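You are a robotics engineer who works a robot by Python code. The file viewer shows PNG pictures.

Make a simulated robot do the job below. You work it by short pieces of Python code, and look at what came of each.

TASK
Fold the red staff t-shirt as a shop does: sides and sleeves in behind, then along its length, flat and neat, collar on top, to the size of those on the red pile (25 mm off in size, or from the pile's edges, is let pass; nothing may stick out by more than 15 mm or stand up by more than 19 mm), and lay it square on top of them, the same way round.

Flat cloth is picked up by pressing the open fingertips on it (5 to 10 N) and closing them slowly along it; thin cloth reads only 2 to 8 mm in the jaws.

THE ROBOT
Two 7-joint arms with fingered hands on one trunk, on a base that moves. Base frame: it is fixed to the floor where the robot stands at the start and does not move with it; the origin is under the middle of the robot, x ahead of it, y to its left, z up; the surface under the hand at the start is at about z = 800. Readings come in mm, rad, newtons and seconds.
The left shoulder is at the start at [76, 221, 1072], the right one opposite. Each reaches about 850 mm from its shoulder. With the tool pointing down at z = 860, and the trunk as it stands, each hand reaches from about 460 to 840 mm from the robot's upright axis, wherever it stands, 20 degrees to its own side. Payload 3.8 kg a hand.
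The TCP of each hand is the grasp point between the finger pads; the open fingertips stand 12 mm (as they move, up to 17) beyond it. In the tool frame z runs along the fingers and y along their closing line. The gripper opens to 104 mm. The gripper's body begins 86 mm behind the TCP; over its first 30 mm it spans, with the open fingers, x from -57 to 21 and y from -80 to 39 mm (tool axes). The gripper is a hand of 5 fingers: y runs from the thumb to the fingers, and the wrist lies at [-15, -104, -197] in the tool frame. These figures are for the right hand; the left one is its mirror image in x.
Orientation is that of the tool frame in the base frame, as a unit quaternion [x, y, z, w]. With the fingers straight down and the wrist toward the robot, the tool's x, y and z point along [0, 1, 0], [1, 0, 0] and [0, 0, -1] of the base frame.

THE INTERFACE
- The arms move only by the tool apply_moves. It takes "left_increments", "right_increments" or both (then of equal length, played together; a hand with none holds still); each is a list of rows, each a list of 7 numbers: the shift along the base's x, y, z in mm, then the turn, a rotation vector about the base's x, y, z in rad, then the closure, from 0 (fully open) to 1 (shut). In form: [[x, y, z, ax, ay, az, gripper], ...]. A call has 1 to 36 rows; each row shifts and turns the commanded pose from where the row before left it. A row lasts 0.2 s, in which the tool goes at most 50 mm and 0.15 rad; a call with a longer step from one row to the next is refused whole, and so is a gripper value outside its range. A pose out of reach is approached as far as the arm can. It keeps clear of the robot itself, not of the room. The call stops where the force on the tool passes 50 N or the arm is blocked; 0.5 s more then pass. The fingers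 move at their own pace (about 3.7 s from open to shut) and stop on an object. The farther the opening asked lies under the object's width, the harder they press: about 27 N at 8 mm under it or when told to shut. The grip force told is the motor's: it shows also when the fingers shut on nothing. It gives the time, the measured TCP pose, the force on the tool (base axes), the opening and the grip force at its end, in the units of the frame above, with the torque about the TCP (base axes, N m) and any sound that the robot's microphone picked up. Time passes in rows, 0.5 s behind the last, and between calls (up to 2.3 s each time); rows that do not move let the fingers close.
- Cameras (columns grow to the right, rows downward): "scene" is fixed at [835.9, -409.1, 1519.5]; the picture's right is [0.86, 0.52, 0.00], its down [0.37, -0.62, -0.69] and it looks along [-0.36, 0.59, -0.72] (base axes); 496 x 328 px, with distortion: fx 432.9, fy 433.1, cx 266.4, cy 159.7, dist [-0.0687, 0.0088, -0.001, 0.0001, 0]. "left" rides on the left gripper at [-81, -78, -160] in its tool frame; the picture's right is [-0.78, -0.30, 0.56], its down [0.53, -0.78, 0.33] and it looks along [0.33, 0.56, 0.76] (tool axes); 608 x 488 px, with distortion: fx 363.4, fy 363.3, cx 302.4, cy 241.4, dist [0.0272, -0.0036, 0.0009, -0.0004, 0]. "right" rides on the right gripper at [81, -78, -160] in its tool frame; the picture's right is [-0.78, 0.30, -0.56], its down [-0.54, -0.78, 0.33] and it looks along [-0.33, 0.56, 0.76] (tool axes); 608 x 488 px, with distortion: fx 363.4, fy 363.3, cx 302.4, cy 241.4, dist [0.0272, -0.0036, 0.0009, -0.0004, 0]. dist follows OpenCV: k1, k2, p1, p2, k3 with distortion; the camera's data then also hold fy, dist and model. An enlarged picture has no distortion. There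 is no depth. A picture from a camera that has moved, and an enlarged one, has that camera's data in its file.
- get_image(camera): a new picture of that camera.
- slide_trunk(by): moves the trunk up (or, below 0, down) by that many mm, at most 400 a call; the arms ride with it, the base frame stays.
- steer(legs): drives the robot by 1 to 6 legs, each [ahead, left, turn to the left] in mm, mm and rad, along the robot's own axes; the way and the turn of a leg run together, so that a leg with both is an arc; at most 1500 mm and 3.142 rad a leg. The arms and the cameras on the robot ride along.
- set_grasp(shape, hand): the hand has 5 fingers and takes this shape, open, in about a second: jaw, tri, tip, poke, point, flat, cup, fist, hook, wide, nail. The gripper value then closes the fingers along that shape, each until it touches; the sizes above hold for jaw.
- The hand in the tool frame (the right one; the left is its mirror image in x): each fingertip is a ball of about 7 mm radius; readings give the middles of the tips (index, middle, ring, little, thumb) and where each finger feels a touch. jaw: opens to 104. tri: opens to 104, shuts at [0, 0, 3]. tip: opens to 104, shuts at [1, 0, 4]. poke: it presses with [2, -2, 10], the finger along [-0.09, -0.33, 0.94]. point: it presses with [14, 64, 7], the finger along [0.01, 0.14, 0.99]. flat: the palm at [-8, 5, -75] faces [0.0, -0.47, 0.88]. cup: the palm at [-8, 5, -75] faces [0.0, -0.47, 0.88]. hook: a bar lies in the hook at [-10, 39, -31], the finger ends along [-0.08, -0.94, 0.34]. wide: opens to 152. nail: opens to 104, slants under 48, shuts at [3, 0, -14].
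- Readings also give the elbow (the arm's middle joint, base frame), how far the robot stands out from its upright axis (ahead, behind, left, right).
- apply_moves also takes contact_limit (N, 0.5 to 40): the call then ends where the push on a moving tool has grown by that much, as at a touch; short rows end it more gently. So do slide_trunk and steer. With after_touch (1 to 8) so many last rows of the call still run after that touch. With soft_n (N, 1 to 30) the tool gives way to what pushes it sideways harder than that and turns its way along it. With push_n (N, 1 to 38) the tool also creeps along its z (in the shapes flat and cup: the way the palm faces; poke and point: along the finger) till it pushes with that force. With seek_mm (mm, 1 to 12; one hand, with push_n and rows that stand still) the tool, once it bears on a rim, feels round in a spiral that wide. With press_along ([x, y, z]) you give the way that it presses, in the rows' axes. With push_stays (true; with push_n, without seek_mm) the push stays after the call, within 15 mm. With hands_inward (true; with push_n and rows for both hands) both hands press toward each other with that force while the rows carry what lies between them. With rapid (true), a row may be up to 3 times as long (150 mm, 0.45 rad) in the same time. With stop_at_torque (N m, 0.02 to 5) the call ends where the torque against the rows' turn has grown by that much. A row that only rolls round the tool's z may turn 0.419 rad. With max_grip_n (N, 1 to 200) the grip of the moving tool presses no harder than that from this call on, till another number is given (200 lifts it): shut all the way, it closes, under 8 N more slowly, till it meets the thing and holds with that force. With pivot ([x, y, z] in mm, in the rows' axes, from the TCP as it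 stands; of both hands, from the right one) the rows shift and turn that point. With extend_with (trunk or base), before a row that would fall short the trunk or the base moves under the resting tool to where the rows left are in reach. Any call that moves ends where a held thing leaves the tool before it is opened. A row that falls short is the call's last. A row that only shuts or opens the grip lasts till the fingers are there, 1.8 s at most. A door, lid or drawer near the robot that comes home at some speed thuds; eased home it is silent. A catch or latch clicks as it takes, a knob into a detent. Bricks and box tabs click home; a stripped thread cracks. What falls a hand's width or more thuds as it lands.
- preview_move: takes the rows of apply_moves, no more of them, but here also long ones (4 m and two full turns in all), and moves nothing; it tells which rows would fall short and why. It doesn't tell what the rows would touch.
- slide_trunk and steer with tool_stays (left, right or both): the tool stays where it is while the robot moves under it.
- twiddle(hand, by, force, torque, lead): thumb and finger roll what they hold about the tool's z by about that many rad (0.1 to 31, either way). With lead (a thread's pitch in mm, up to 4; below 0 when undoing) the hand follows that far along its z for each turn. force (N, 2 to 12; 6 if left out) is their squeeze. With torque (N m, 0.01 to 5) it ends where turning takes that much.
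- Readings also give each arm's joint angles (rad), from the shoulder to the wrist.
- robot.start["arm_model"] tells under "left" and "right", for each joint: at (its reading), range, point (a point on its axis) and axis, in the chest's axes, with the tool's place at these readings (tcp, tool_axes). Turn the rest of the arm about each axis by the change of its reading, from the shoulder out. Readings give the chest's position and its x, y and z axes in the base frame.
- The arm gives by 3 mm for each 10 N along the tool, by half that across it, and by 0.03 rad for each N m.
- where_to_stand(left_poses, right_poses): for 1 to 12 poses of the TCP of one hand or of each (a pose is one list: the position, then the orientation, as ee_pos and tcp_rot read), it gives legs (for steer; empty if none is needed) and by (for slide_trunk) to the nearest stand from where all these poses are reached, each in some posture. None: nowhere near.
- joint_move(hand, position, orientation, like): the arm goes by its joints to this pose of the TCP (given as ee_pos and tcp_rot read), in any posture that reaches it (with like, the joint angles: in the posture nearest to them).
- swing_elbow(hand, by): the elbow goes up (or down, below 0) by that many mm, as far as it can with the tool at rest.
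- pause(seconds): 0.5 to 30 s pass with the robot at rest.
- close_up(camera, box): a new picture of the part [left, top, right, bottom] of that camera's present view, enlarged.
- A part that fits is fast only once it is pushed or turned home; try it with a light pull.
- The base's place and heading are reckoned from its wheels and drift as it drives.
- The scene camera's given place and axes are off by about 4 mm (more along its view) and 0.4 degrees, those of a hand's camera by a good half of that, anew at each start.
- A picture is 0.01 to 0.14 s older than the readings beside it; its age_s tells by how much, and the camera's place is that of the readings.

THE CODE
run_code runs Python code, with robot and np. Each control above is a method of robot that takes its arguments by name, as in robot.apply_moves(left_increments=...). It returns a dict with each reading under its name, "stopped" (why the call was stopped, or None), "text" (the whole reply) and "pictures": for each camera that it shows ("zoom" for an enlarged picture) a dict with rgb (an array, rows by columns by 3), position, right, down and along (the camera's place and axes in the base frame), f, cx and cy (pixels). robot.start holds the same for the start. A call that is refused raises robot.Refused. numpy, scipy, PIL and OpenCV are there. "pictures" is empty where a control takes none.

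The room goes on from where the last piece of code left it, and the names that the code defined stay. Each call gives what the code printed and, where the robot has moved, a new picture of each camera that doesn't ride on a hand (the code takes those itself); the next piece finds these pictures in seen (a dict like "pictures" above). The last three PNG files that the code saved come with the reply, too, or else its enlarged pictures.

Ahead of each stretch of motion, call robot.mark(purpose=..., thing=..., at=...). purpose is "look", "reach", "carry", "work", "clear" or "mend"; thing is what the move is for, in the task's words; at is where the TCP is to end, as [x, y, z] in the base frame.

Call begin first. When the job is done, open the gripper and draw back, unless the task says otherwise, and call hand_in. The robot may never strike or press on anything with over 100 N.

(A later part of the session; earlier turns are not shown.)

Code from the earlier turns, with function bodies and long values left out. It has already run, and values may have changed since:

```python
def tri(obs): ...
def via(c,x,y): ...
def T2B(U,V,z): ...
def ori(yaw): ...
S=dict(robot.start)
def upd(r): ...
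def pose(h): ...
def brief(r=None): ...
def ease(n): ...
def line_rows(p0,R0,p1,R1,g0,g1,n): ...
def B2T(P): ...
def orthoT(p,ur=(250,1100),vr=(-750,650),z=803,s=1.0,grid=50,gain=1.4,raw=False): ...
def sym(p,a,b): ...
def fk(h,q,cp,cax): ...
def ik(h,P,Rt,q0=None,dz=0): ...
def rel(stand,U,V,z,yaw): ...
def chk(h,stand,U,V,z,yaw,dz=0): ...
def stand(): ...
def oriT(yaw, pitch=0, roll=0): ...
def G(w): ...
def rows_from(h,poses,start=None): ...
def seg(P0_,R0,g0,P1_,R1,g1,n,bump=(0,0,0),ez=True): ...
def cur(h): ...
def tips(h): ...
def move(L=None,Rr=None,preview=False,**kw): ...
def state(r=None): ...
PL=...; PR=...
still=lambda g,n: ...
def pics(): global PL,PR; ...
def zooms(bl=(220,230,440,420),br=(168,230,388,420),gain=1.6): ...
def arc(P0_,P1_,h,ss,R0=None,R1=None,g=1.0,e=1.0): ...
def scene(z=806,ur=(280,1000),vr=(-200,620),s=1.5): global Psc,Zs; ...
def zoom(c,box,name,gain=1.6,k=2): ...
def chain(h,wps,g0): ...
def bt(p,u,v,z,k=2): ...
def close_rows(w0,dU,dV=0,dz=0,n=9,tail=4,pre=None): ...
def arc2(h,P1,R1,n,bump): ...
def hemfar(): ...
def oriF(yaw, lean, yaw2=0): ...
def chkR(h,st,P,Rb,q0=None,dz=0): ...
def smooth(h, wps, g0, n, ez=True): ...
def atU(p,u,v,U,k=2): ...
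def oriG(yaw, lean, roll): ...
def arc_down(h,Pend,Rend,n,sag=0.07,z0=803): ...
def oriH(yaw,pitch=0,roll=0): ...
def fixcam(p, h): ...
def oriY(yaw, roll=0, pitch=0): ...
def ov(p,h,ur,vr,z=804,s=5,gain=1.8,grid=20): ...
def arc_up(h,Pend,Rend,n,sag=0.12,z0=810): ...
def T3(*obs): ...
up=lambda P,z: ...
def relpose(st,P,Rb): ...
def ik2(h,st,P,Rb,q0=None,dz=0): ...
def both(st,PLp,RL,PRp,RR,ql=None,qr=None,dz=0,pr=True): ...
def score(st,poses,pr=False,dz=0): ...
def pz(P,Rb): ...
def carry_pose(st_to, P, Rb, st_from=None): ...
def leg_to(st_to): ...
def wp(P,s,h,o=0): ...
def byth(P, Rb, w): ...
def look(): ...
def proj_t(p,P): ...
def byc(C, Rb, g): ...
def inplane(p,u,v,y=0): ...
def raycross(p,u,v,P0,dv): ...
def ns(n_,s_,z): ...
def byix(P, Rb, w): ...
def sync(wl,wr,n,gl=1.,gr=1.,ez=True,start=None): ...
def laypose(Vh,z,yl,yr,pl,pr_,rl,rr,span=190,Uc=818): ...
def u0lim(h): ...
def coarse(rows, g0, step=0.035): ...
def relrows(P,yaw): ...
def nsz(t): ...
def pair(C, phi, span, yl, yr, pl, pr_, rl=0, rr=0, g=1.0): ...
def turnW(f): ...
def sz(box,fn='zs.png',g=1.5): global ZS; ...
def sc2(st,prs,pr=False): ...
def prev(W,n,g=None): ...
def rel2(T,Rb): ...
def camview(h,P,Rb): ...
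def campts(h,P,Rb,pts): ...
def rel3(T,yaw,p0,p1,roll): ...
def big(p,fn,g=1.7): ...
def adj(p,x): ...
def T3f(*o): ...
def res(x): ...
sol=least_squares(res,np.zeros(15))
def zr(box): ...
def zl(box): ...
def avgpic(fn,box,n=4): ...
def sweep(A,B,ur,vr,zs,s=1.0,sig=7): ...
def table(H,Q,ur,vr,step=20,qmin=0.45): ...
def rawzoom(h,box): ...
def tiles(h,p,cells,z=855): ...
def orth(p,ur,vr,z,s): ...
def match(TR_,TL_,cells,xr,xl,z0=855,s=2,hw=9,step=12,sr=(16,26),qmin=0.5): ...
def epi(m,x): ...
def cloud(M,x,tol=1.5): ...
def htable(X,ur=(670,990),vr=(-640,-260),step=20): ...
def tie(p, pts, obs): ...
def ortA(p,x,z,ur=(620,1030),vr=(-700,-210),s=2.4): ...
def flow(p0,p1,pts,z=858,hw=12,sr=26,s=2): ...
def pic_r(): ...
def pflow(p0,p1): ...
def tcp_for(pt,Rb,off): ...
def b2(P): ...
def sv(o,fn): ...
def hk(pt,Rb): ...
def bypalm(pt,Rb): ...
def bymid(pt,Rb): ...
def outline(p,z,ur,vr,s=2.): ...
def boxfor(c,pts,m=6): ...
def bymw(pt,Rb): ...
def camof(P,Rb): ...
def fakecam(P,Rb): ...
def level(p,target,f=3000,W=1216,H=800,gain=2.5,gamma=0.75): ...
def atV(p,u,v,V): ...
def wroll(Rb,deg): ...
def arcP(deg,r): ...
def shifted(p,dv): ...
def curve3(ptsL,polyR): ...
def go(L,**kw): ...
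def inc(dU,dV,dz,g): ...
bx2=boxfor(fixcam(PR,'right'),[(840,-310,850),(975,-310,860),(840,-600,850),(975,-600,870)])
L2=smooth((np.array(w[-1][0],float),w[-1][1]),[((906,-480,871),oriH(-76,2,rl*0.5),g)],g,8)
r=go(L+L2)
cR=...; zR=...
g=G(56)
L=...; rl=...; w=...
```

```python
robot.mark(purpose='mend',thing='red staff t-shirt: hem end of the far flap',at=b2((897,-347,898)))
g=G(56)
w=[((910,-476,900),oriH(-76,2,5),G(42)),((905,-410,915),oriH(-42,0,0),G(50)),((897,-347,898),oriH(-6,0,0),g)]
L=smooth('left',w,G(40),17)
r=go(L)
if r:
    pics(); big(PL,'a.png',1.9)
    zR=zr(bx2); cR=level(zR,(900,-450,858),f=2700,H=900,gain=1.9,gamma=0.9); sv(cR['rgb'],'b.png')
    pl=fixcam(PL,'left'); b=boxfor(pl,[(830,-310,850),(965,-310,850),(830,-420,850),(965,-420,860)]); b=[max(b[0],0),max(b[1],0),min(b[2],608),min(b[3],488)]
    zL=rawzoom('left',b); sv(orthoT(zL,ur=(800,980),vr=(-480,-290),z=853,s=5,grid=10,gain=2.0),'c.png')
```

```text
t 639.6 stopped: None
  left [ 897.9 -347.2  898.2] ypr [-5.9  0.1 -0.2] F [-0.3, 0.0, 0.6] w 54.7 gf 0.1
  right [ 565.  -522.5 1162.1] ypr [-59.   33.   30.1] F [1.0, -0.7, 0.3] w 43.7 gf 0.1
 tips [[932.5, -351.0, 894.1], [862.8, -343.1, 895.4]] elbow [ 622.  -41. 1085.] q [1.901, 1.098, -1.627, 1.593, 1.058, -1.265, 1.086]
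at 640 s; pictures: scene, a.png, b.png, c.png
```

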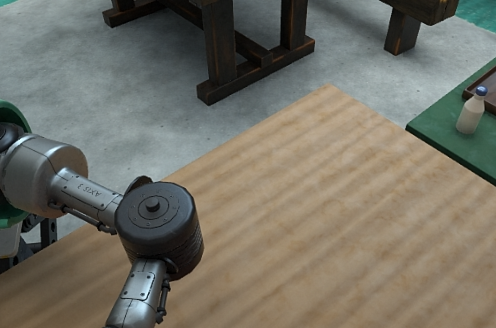

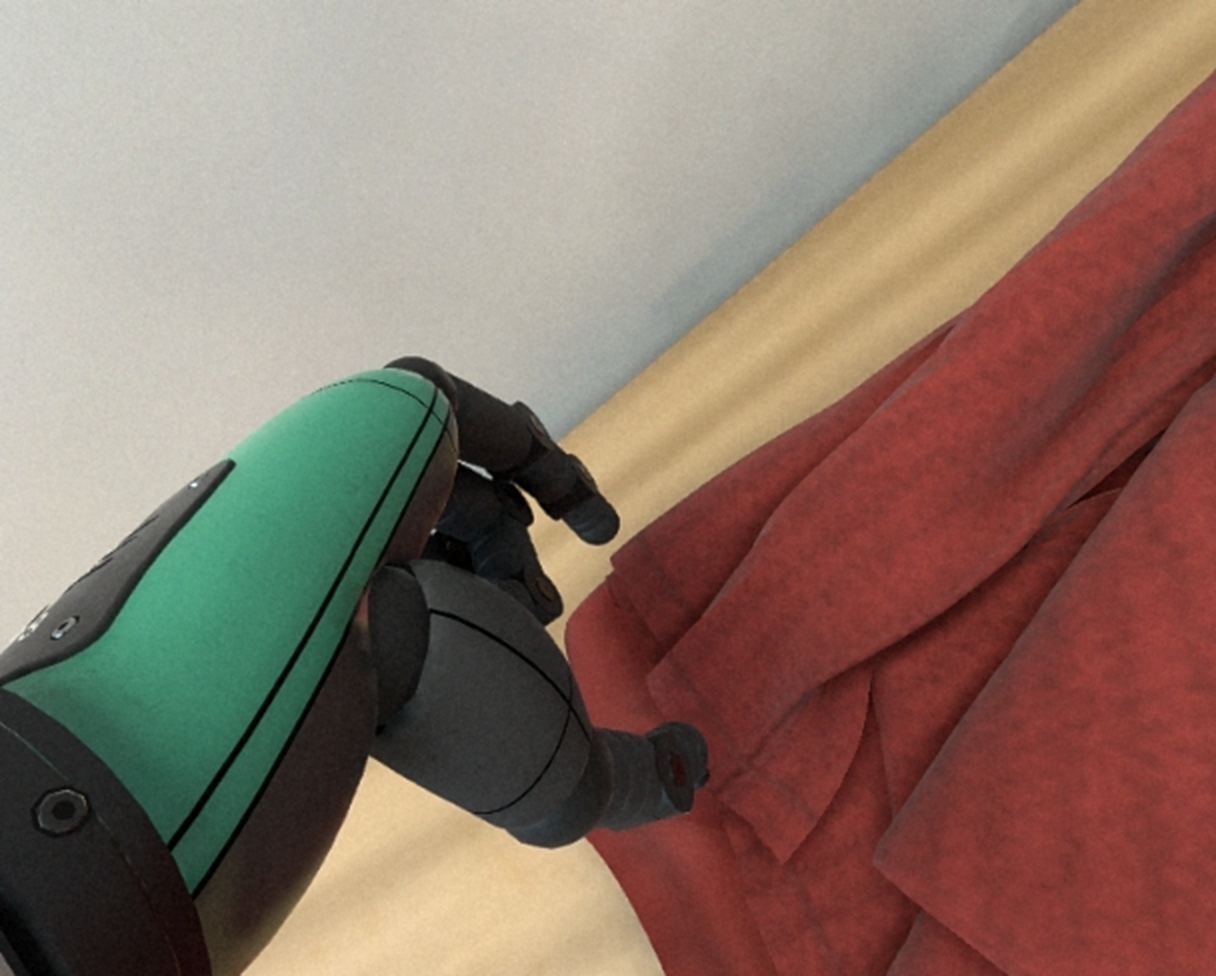

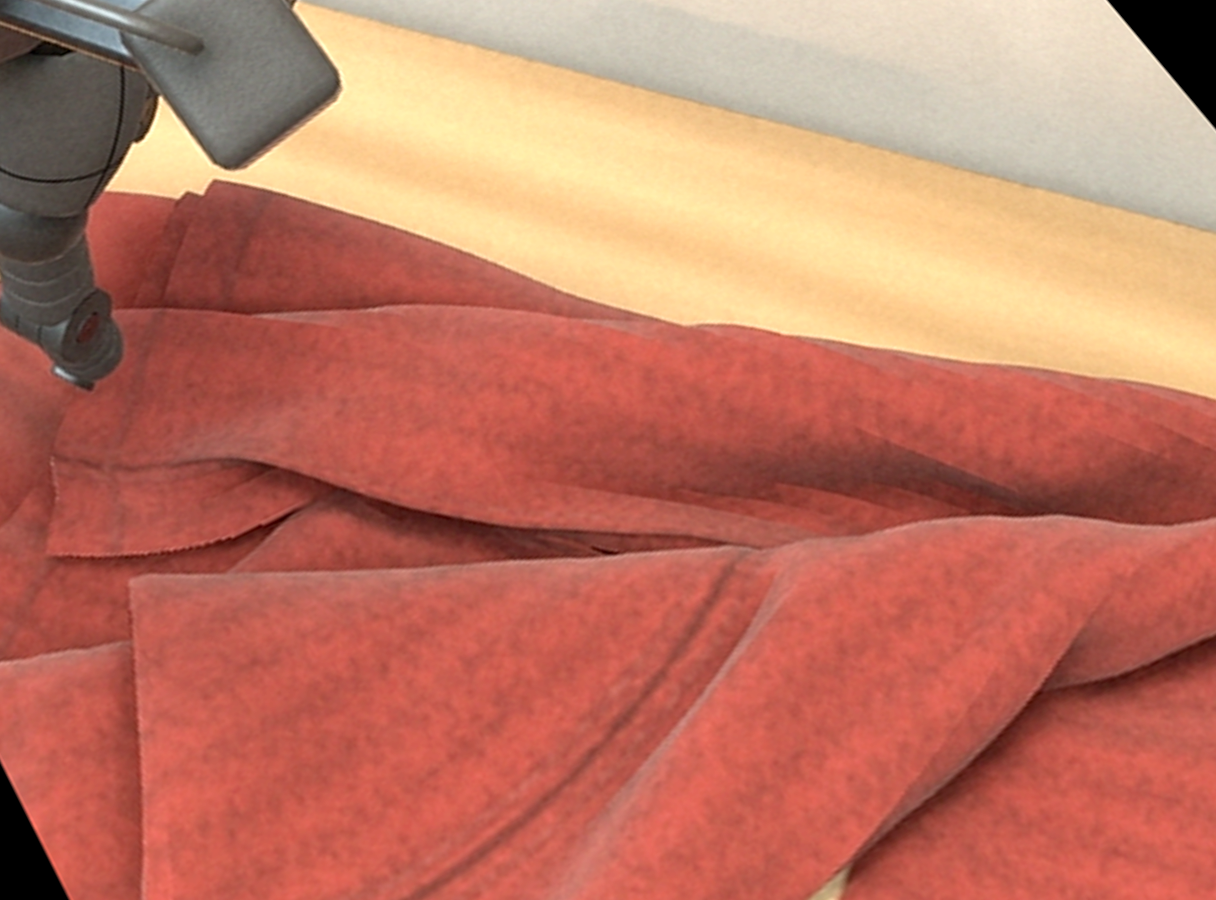

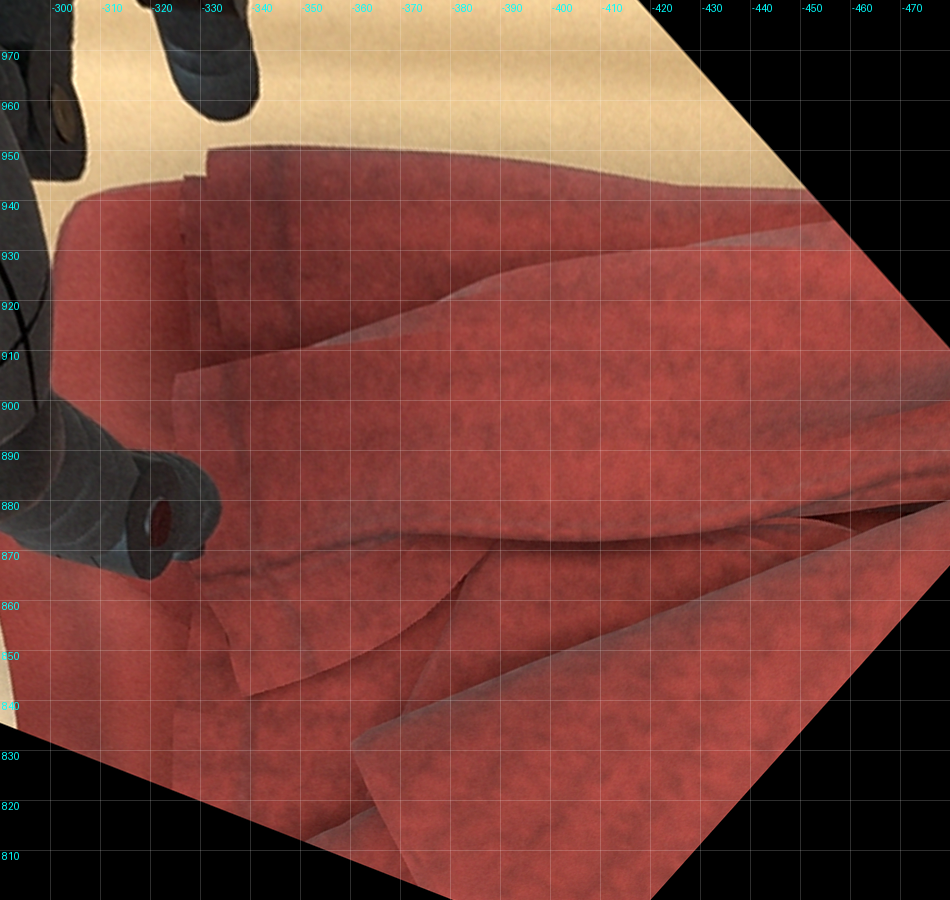

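```python
T0=np.array(S['left_wrist_torque']); F0=np.array(S['left_force'])
Rs=oriH(-7,1.2,0); g=G(56)
L=[((897.5,-346.5,z),Rs,g) for z in (888,874,864,859,856,853,850,847,844)]
r=go(L,contact_limit=4)
print('dF',np.array(S['left_force'])-F0,'dT',B2T(np.array(S['left_wrist_torque'])-T0))
zL=rawzoom('left',[240,200,500,460]); cL=level(zL,(885,-355,848),f=1700,H=900,gain=2.2); sv(cL['rgb'],'c.png')
zR=zr(bx2); cR=level(zR,(890,-420,858),f=2700,H=900,gain=1.9,gamma=0.9); sv(cR['rgb'],'b.png')
```

```text
t 642.5 stopped: stopped in row 8 (left hand): the force on the tool changed by as much as was asked; the commanded pose now lies on the row's line, as far along as the tool got
  left [ 897.  -346.4  853.3] ypr [-7.3 -1.2  0.2] F [0.2, 0.3, 2.5] w 55.8 gf 0.0
  right [ 565.  -522.5 1162.1] ypr [-59.   33.   30.1] F [0.7, -0.5, 0.0] w 43.7 gf 0.2
 tips [[931.6, -351.1, 850.0], [861.4, -342.8, 849.8]] elbow [ 621.  -38. 1074.] q [1.852, 1.112, -1.691, 1.621, 0.986, -1.162, 1.141]
dF [0.5 0.3 1.9] dT [-0.01139045  0.06978723 -0.03      ]
at 643 s; pictures: scene, c.png, b.png
```

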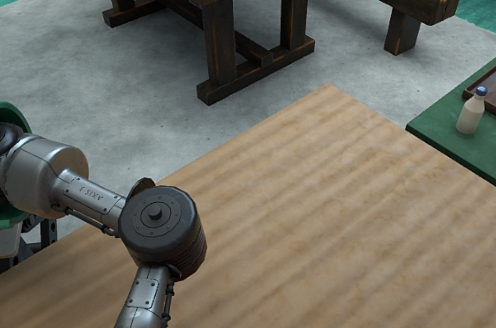

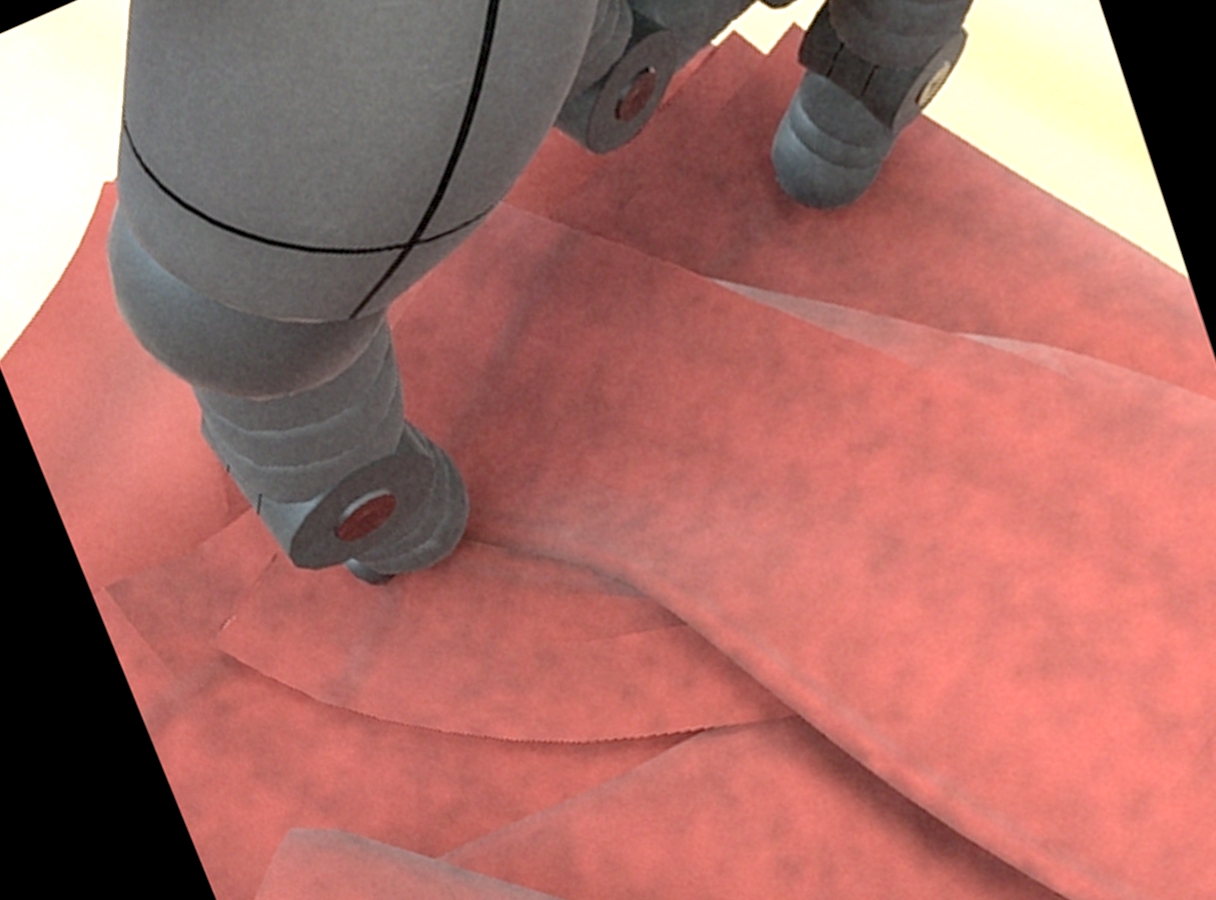

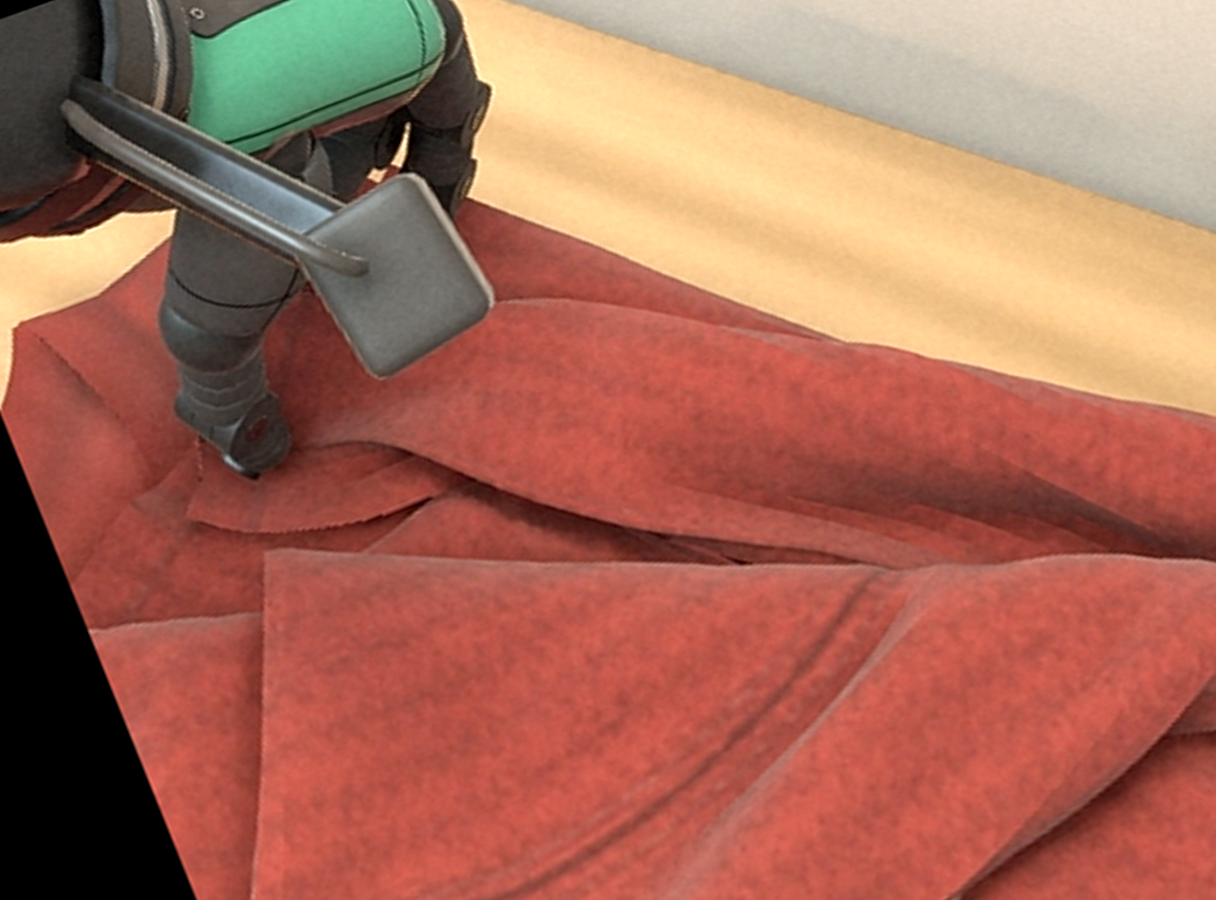

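```python
def tips2pose(th_,ix_,roll=0):
    # pose and opening that put thumb and index tips at the given points
    th_,ix_=np.array(th_,float),np.array(ix_,float); v=ix_-th_; D=np.linalg.norm(v); w=D-14.5
    yaw=np.degrees(np.arctan2(v[1],v[0])); pit=np.degrees(np.arcsin((v[2]+1.3)/D))
    Rb=oriH(yaw,pit,roll); return (th_-B2T(Rb.apply([0,-(w/2+7.5),2.8])),Rb,G(w))
p1=tips2pose((861.4,-342.8,848.6),(931.6,-351.1,846.2)); print(p1[0],p1[2],G(56))
L=[(p1[0],p1[1],G(56))]*3
r=go(L)
print('dF',np.array(S['left_force'])-F0,'dT',B2T(np.array(S['left_wrist_torque'])-T0))
```

```text
[ 896.80746221 -346.98635237  850.84577332] 0.45932983910183656 0.46153846153846156
t 643.2 stopped: None
  left [ 896.4 -347.   852.9] ypr [-6.7  0.5 -0.2] F [1.0, 0.5, 4.7] w 56.2 gf 0.2
  right [ 564.5 -522.3 1162.4] ypr [-59.   33.   30.1] F [0.8, -0.5, 0.1] w 43.7 gf 0.0
 tips [[930.9, -351.4, 848.6], [860.6, -343.7, 850.5]] elbow [ 622.  -41. 1075.] q [1.85, 1.098, -1.684, 1.593, 1.025, -1.171, 1.124]
dF [1.3 0.5 4.1] dT [-0.08517594 -0.16292655 -0.03      ]
at 643 s; pictures: scene
```

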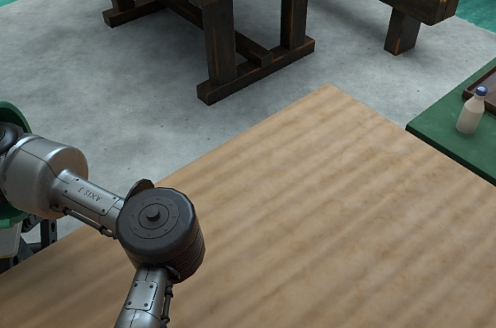

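```python
robot.mark(purpose='mend',thing='red staff t-shirt: far flap, draw out its pleat',at=b2((886,-343,852)))
ix=tips('left')[0].copy(); z0=cur('left')[0][2]
def spread(ws,yaws,pit):
    out=[]
    for w,y in zip(ws,yaws):
        P,Rb,g=byix(ix,oriH(y,pit,0),w); P[2]=z0; out.append((P,Rb,g))
    return out
L=spread([56,56,61.5,67,72.5,78],[-6.7,-6.7,-7.3,-7.8,-8.3,-8.7],0.3)
r=go(L,push_n=8)
print('dF',np.array(S['left_force'])-F0,'dT',B2T(np.array(S['left_wrist_torque'])-T0))
zL=rawzoom('left',[240,200,500,460]); cL=level(zL,(875,-355,848),f=1700,H=900,gain=2.2); sv(cL['rgb'],'c.png')
zR=zr(bx2); cR=level(zR,(890,-420,858),f=2700,H=900,gain=1.9,gamma=0.9); sv(cR['rgb'],'b.png')
```

```text
t 645.0 stopped: None
  left [ 884.6 -344.8  851.5] ypr [-8.5 -0.3  0.1] F [-1.3, 1.6, 5.8] w 83.3 gf 4.6
  right [ 563.9 -522.1 1162.6] ypr [-59.   33.   30.1] F [0.8, -0.2, -0.2] w 43.7 gf 0.1
 tips [[931.9, -351.8, 847.9], [830.6, -337.0, 849.7]] elbow [ 618.  -31. 1073.] q [1.845, 1.136, -1.682, 1.663, 0.998, -1.166, 1.129]
dF [-1.   1.6  5.2] dT [-0.06011032 -0.17603054  0.01      ]
at 646 s; pictures: scene, c.png, b.png
```

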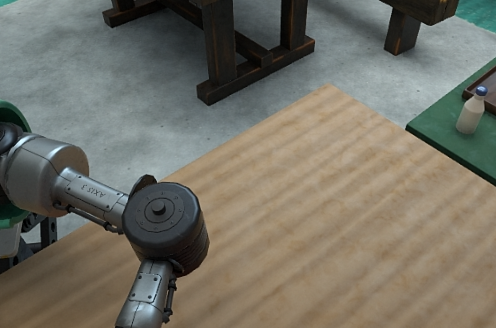

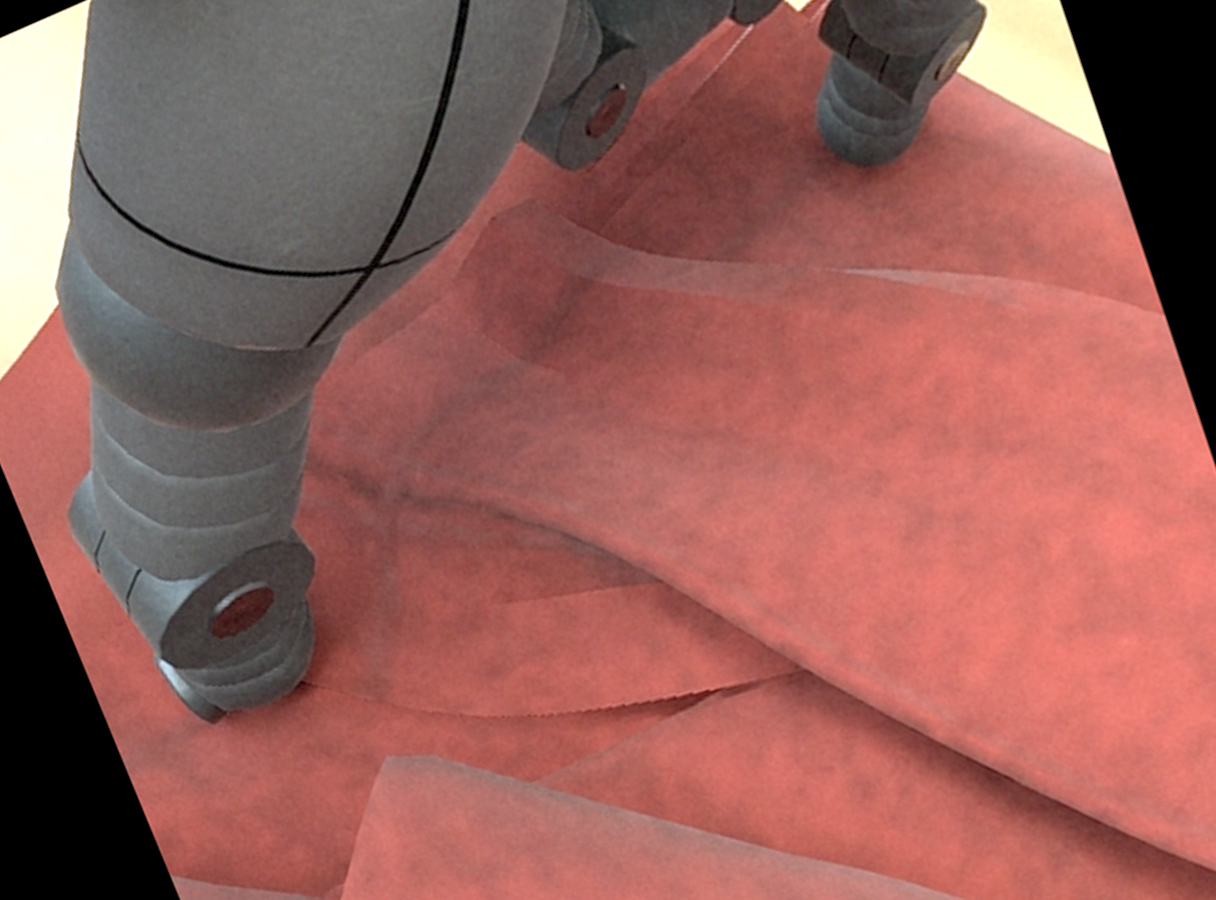

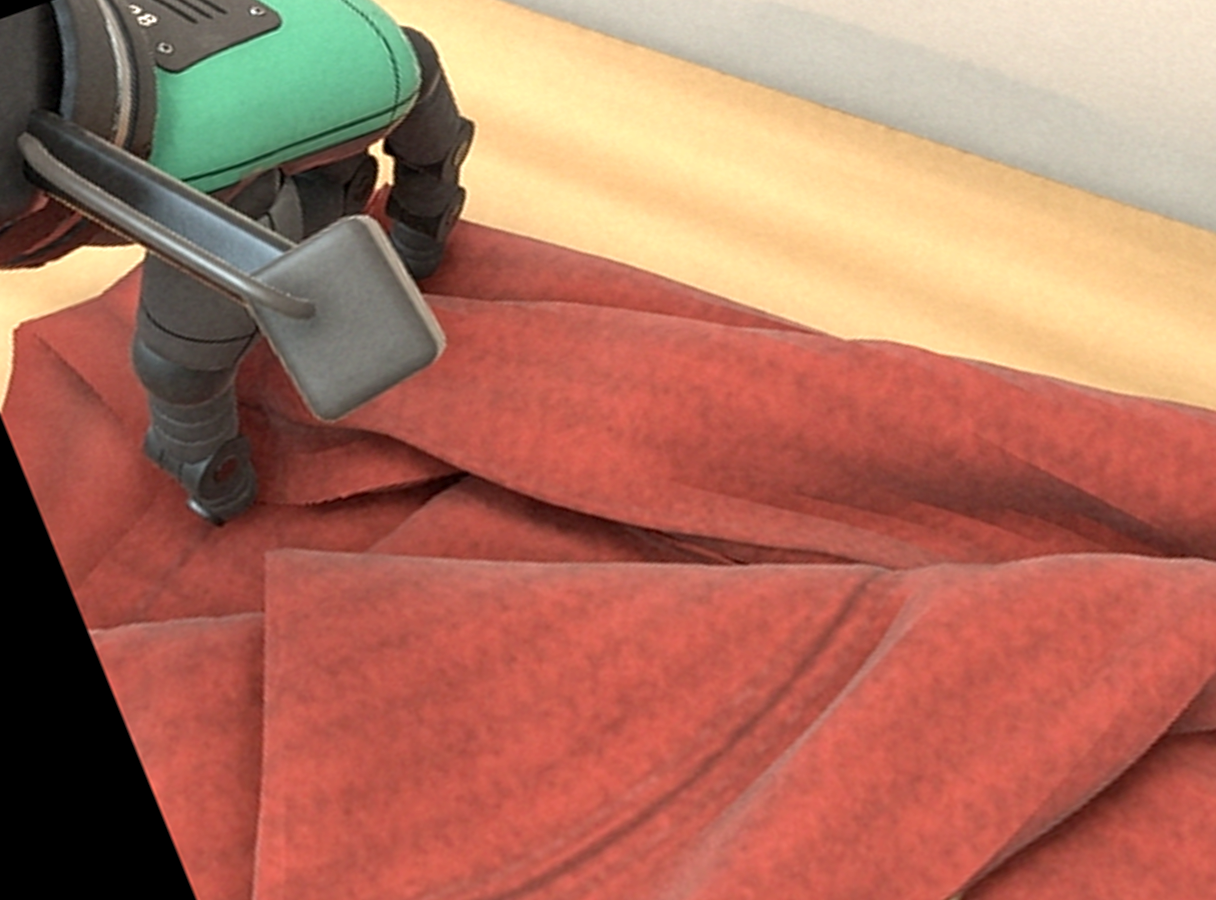

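```python
ixp=np.array([932,-352,851.5])
L=[byix(ixp,oriH(-8,-3.5,0),83)]+[byix(ixp+[0,0,1],oriH(-8+0.15*i,-5,0),w) for i,w in enumerate([77,71,65,59,53,53])]
L+=[byix(ixp+[0,0,0.5],oriH(-7,-2,0),53),byix(ixp+[0,0,-1.5],oriH(-7,0.5,0),53)]+[byix(ixp+[0,0,-4],oriH(-7,1.3,0),53)]*3
r=go(L)
print('dF',np.array(S['left_force'])-F0,'dT',B2T(np.array(S['left_wrist_torque'])-T0))
zL=rawzoom('left',[240,200,500,460]); cL=level(zL,(875,-355,848),f=1700,H=900,gain=2.2); sv(cL['rgb'],'c.png')
```

```text
t 648.7 stopped: None
  left [ 898.9 -349.5  852.1] ypr [-7.  -1.  -0.4] F [-0.6, 0.8, 9.0] w 38.5 gf 0.7
  right [ 563.8 -522.2 1162.5] ypr [-59.   33.   30.3] F [0.6, 0.0, 0.1] w 43.7 gf 0.2
 tips [[921.6, -352.0, 848.0], [871.1, -346.2, 847.8]] elbow [ 622.  -41. 1071.] q [1.826, 1.101, -1.665, 1.6, 0.988, -1.157, 1.136]
dF [-0.3  0.8  8.4] dT [-0.0615217   0.09599521 -0.04      ]
at 649 s; pictures: scene, c.png
```

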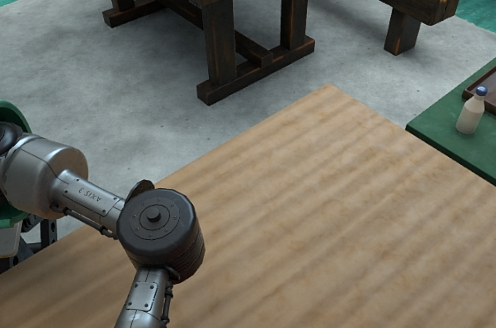

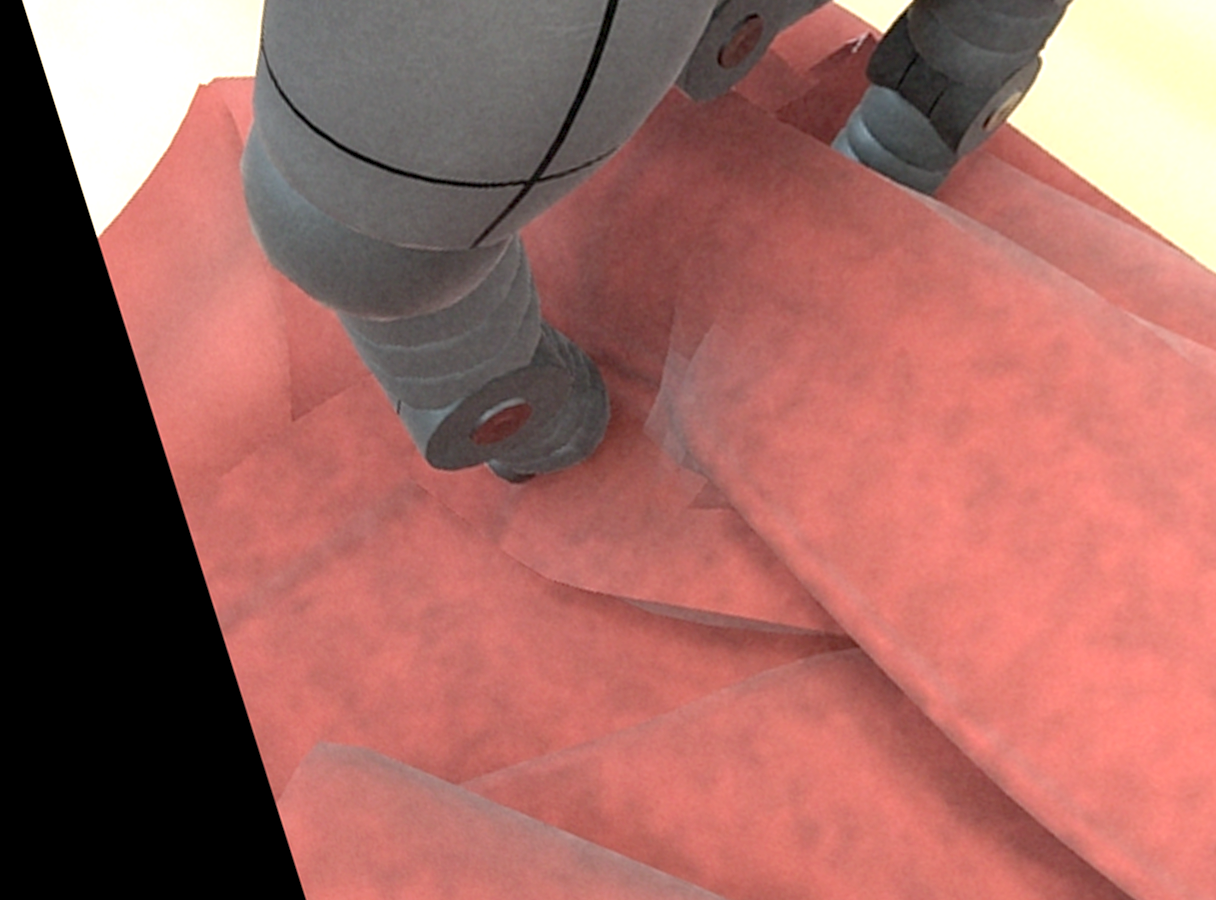

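```python
P0,R0=cur('left'); ix=tips('left')[0].copy()
ws=[45,51,57,63,69,75]; iu=[923.5,925.5,927,928.5,930,931]; yw=[-7.2,-7.5,-7.8,-8.1,-8.4,-8.7]
L=[]
for w,u,y in zip(ws,iu,yw):
    P,Rb,g=byix((u,-352,848),oriH(y,1.0,-0.4),w); P[2]=P0[2]; L.append((P,Rb,g))
r=go(L)
print('dF',np.array(S['left_force'])-F0,'dT',B2T(np.array(S['left_wrist_torque'])-T0))
zL=rawzoom('left',[240,200,500,460]); cL=level(zL,(875,-355,848),f=1700,H=900,gain=2.2); sv(cL['rgb'],'c.png')
zR=zr(bx2); cR=level(zR,(890,-420,858),f=2700,H=900,gain=1.9,gamma=0.9); sv(cR['rgb'],'b.png')
```

```text
t 650.4 stopped: None
  left [ 888.2 -345.9  849.6] ypr [-8.6 -0.7  0.1] F [2.3, -1.3, 5.6] w 83.3 gf 5.3
  right [ 565.  -522.5 1162.4] ypr [-59.   33.   30.1] F [0.8, -0.1, 0.0] w 43.7 gf 0.1
 tips [[939.8, -353.6, 846.6], [832.2, -338.9, 847.9]] elbow [ 618.  -32. 1071.] q [1.824, 1.133, -1.662, 1.655, 0.986, -1.162, 1.126]
dF [ 2.6 -1.3  5. ] dT [-0.00497297  0.24995053  0.        ]
at 651 s; pictures: scene, c.png, b.png
```

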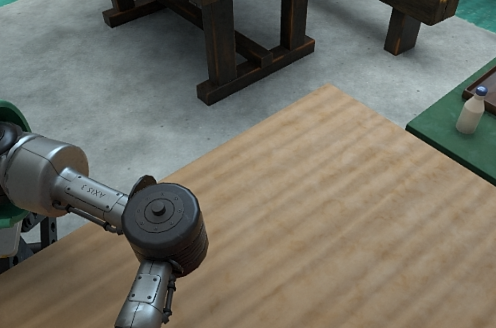

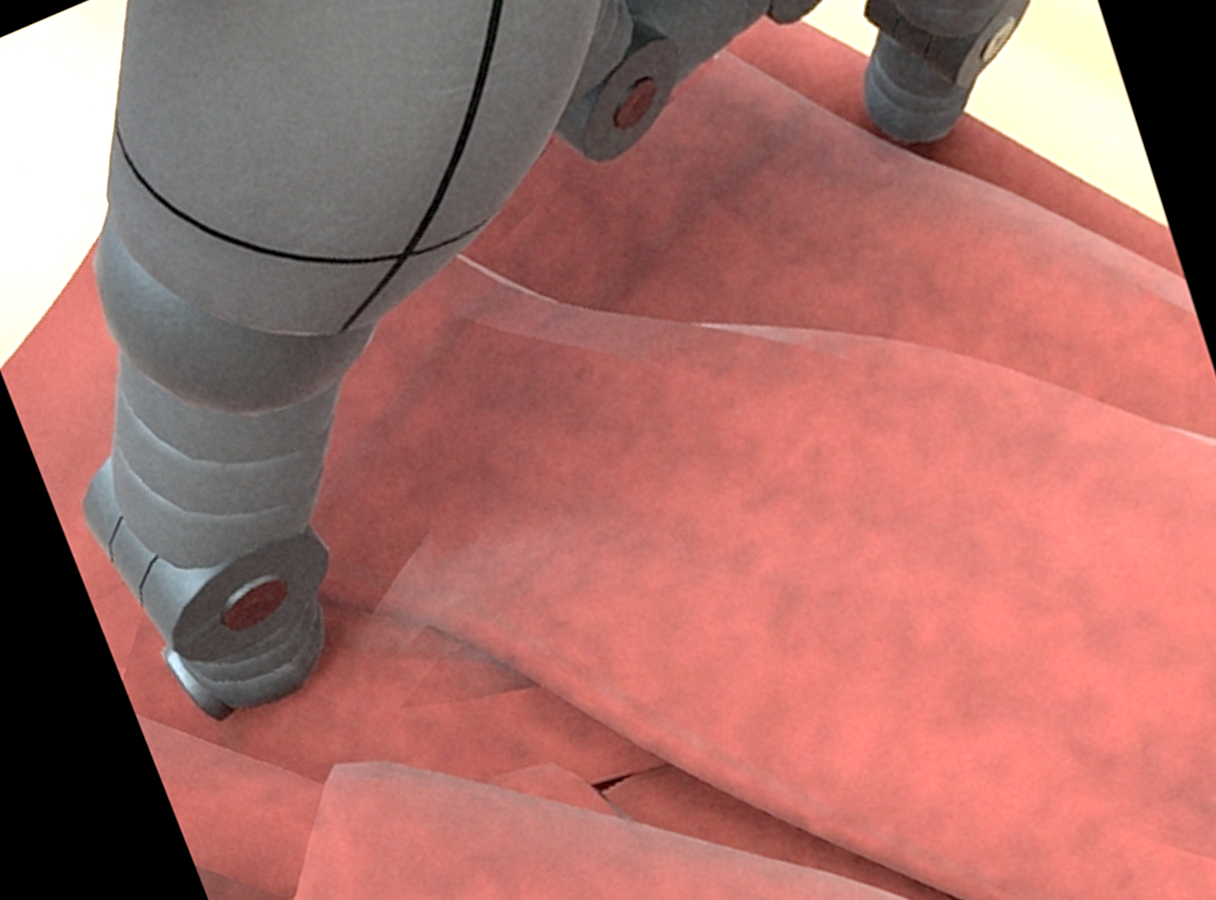

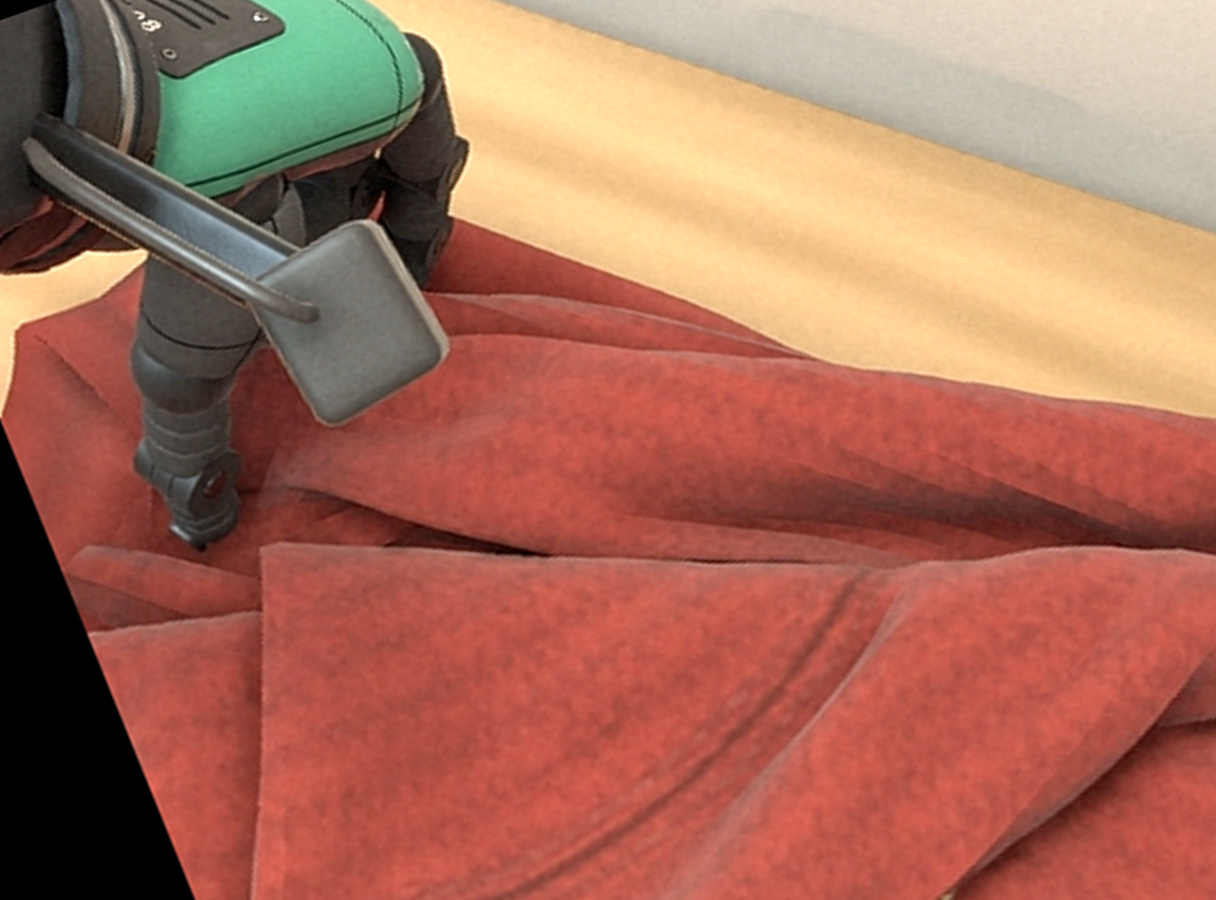

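```python
pics(); big(PL,'a.png',1.9)
p=pic_r(); sv(ortA(p,sol.x[:6],852,ur=(640,1040),vr=(-690,-230),s=2.4),'b.png')
pl=fixcam(PL,'left'); sv(orthoT(pl,ur=(780,980),vr=(-520,-290),z=853,s=4.6,grid=10,gain=2.2),'c.png')
print(tips('left')[[0,4]])
```

```text
[[ 939.76254617 -353.60839939  846.56313396]
 [ 832.22969785 -338.88628202  847.88062877]]
at 652 s; pictures: a.png, b.png, c.png
```

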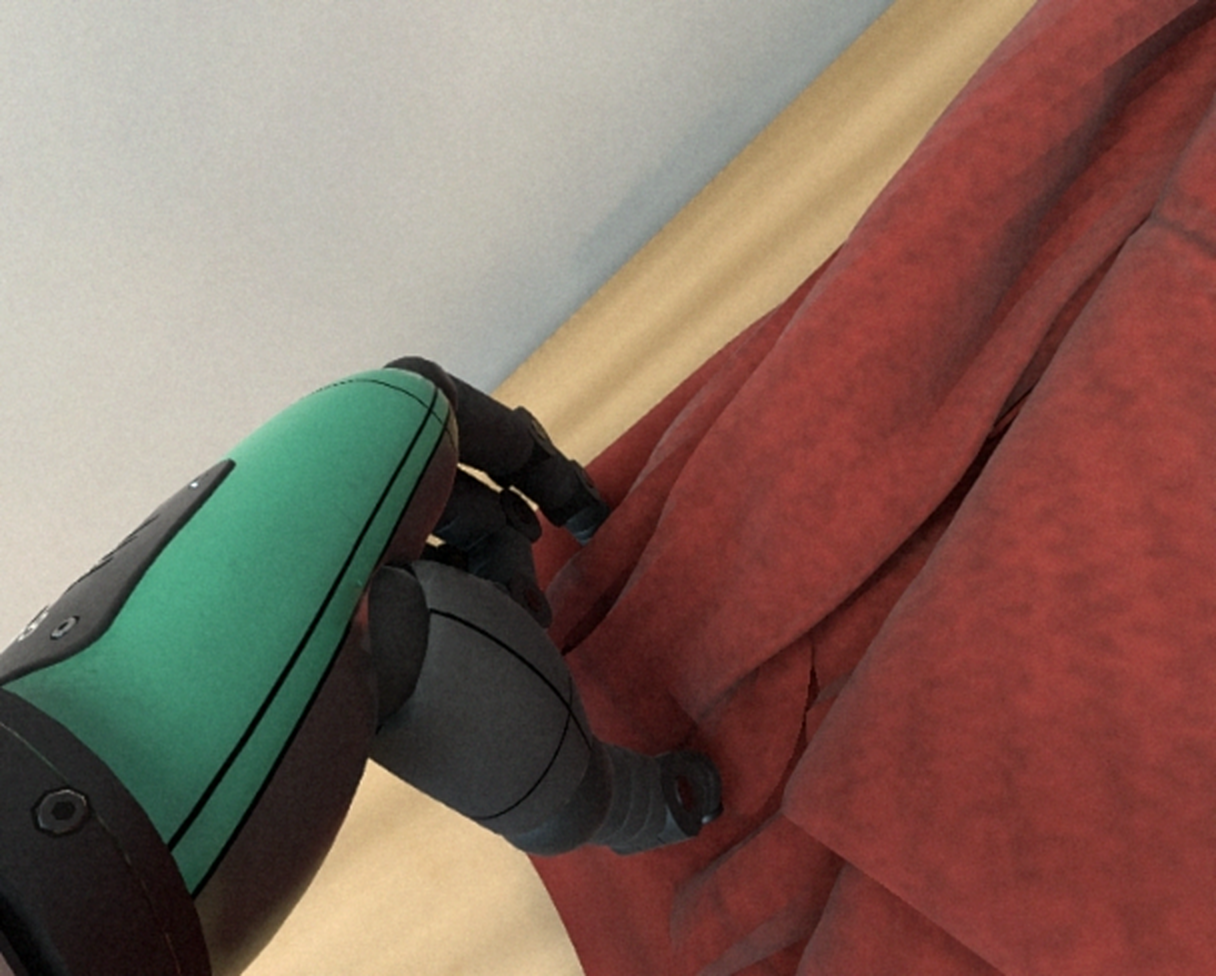

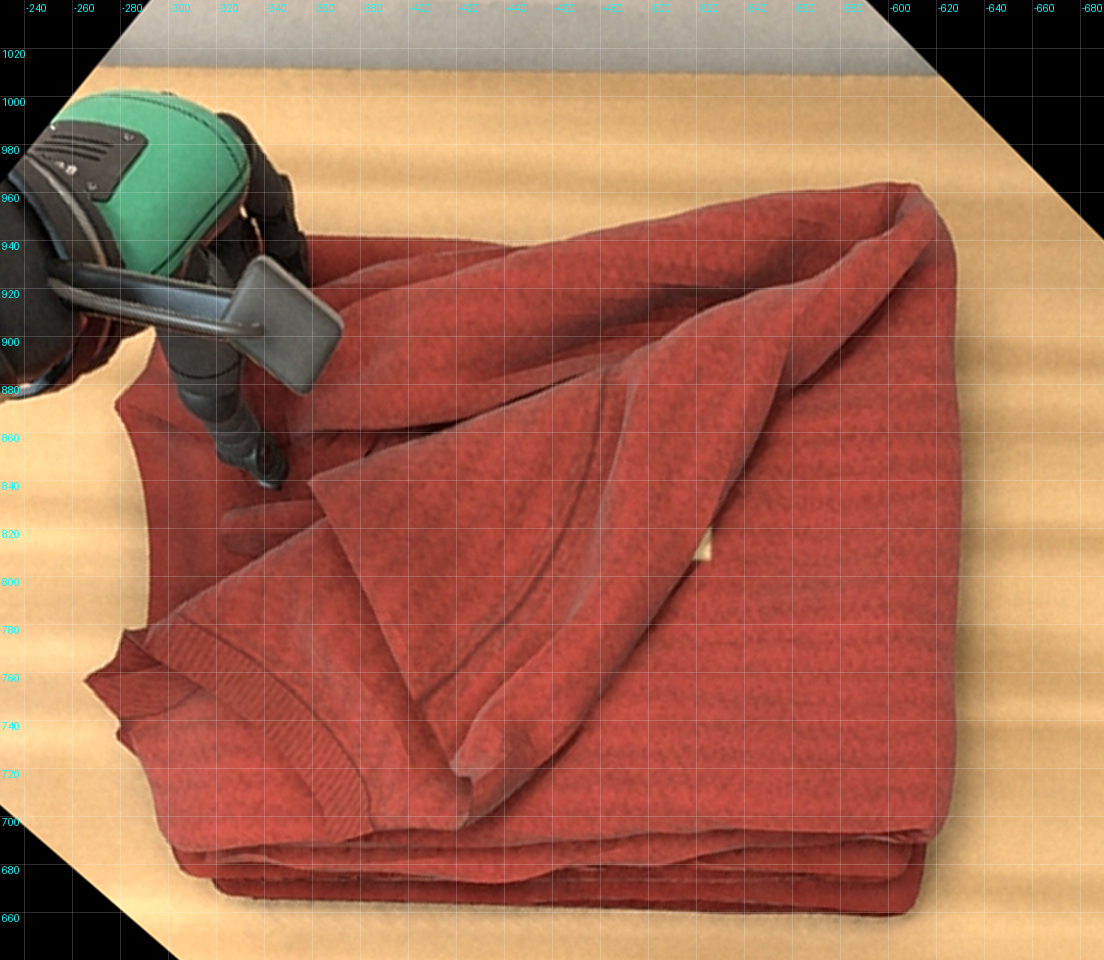

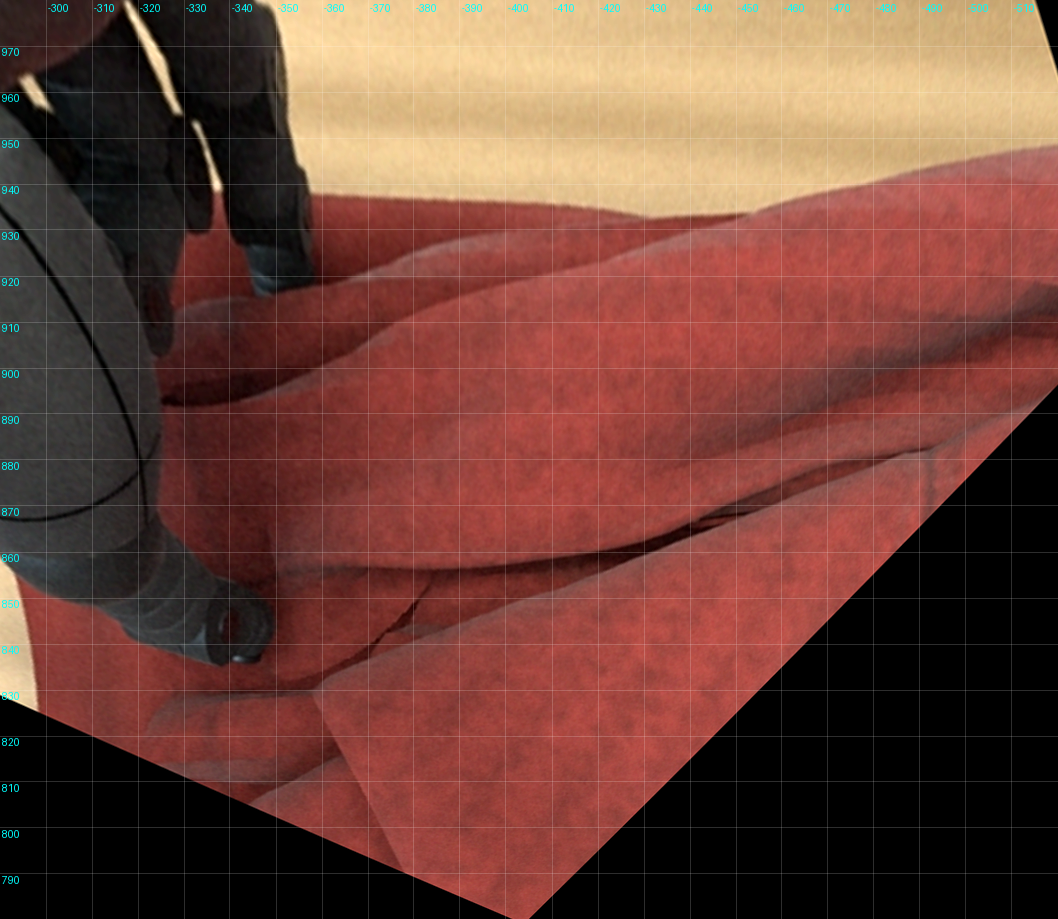

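```python
robot.mark(purpose='mend',thing='red staff t-shirt: undo the buckle in the hem',at=b2((914,-349,861)))
P0,R0=cur('left'); tp=tips('left')[4].copy(); off=R0.inv().apply(T2B(*(tp-P0))); g=G(75)
def bythumb_now(pt,Rb): return (np.array(pt,float)-B2T(Rb.apply(off)),Rb,g)
L=[bythumb_now(tp,oriH(-8.6,4.5,0)),bythumb_now(tp+[1,0,0],oriH(-8.6,8.5,0)),bythumb_now(tp+[4,-0.4,0],oriH(-8.6,12,0))]
L+=[bythumb_now(tp+[du,-du*0.1,0],oriH(-8.6,13,0)) for du in (9,14,19,24,28)]
r=go(L)
print('dF',np.array(S['left_force'])-F0)
pics(); pl=fixcam(PL,'left'); sv(orthoT(pl,ur=(780,980),vr=(-520,-290),z=853,s=4.6,grid=10,gain=2.2),'c.png')
zR=zr(bx2); cR=level(zR,(890,-420,858),f=2700,H=900,gain=1.9,gamma=0.9); sv(cR['rgb'],'b.png')
```

```text
t 653.9 stopped: None
  left [ 911.5 -348.1  862.1] ypr [ -8.8 -12.6   0.1] F [-3.0, 1.4, 6.6] w 78.8 gf 0.1
  right [ 563.7 -522.2 1163. ] ypr [-59.   33.   30.3] F [0.8, -0.4, 0.1] w 43.7 gf 0.0
 tips [[955.5, -354.9, 868.3], [862.9, -339.9, 848.8]] elbow [ 615.  -24. 1070.] q [1.834, 1.164, -1.714, 1.717, 0.742, -1.07, 1.274]
dF [-2.7  1.4  6. ]
at 655 s; pictures: scene, h.png, c.png, b.png
```

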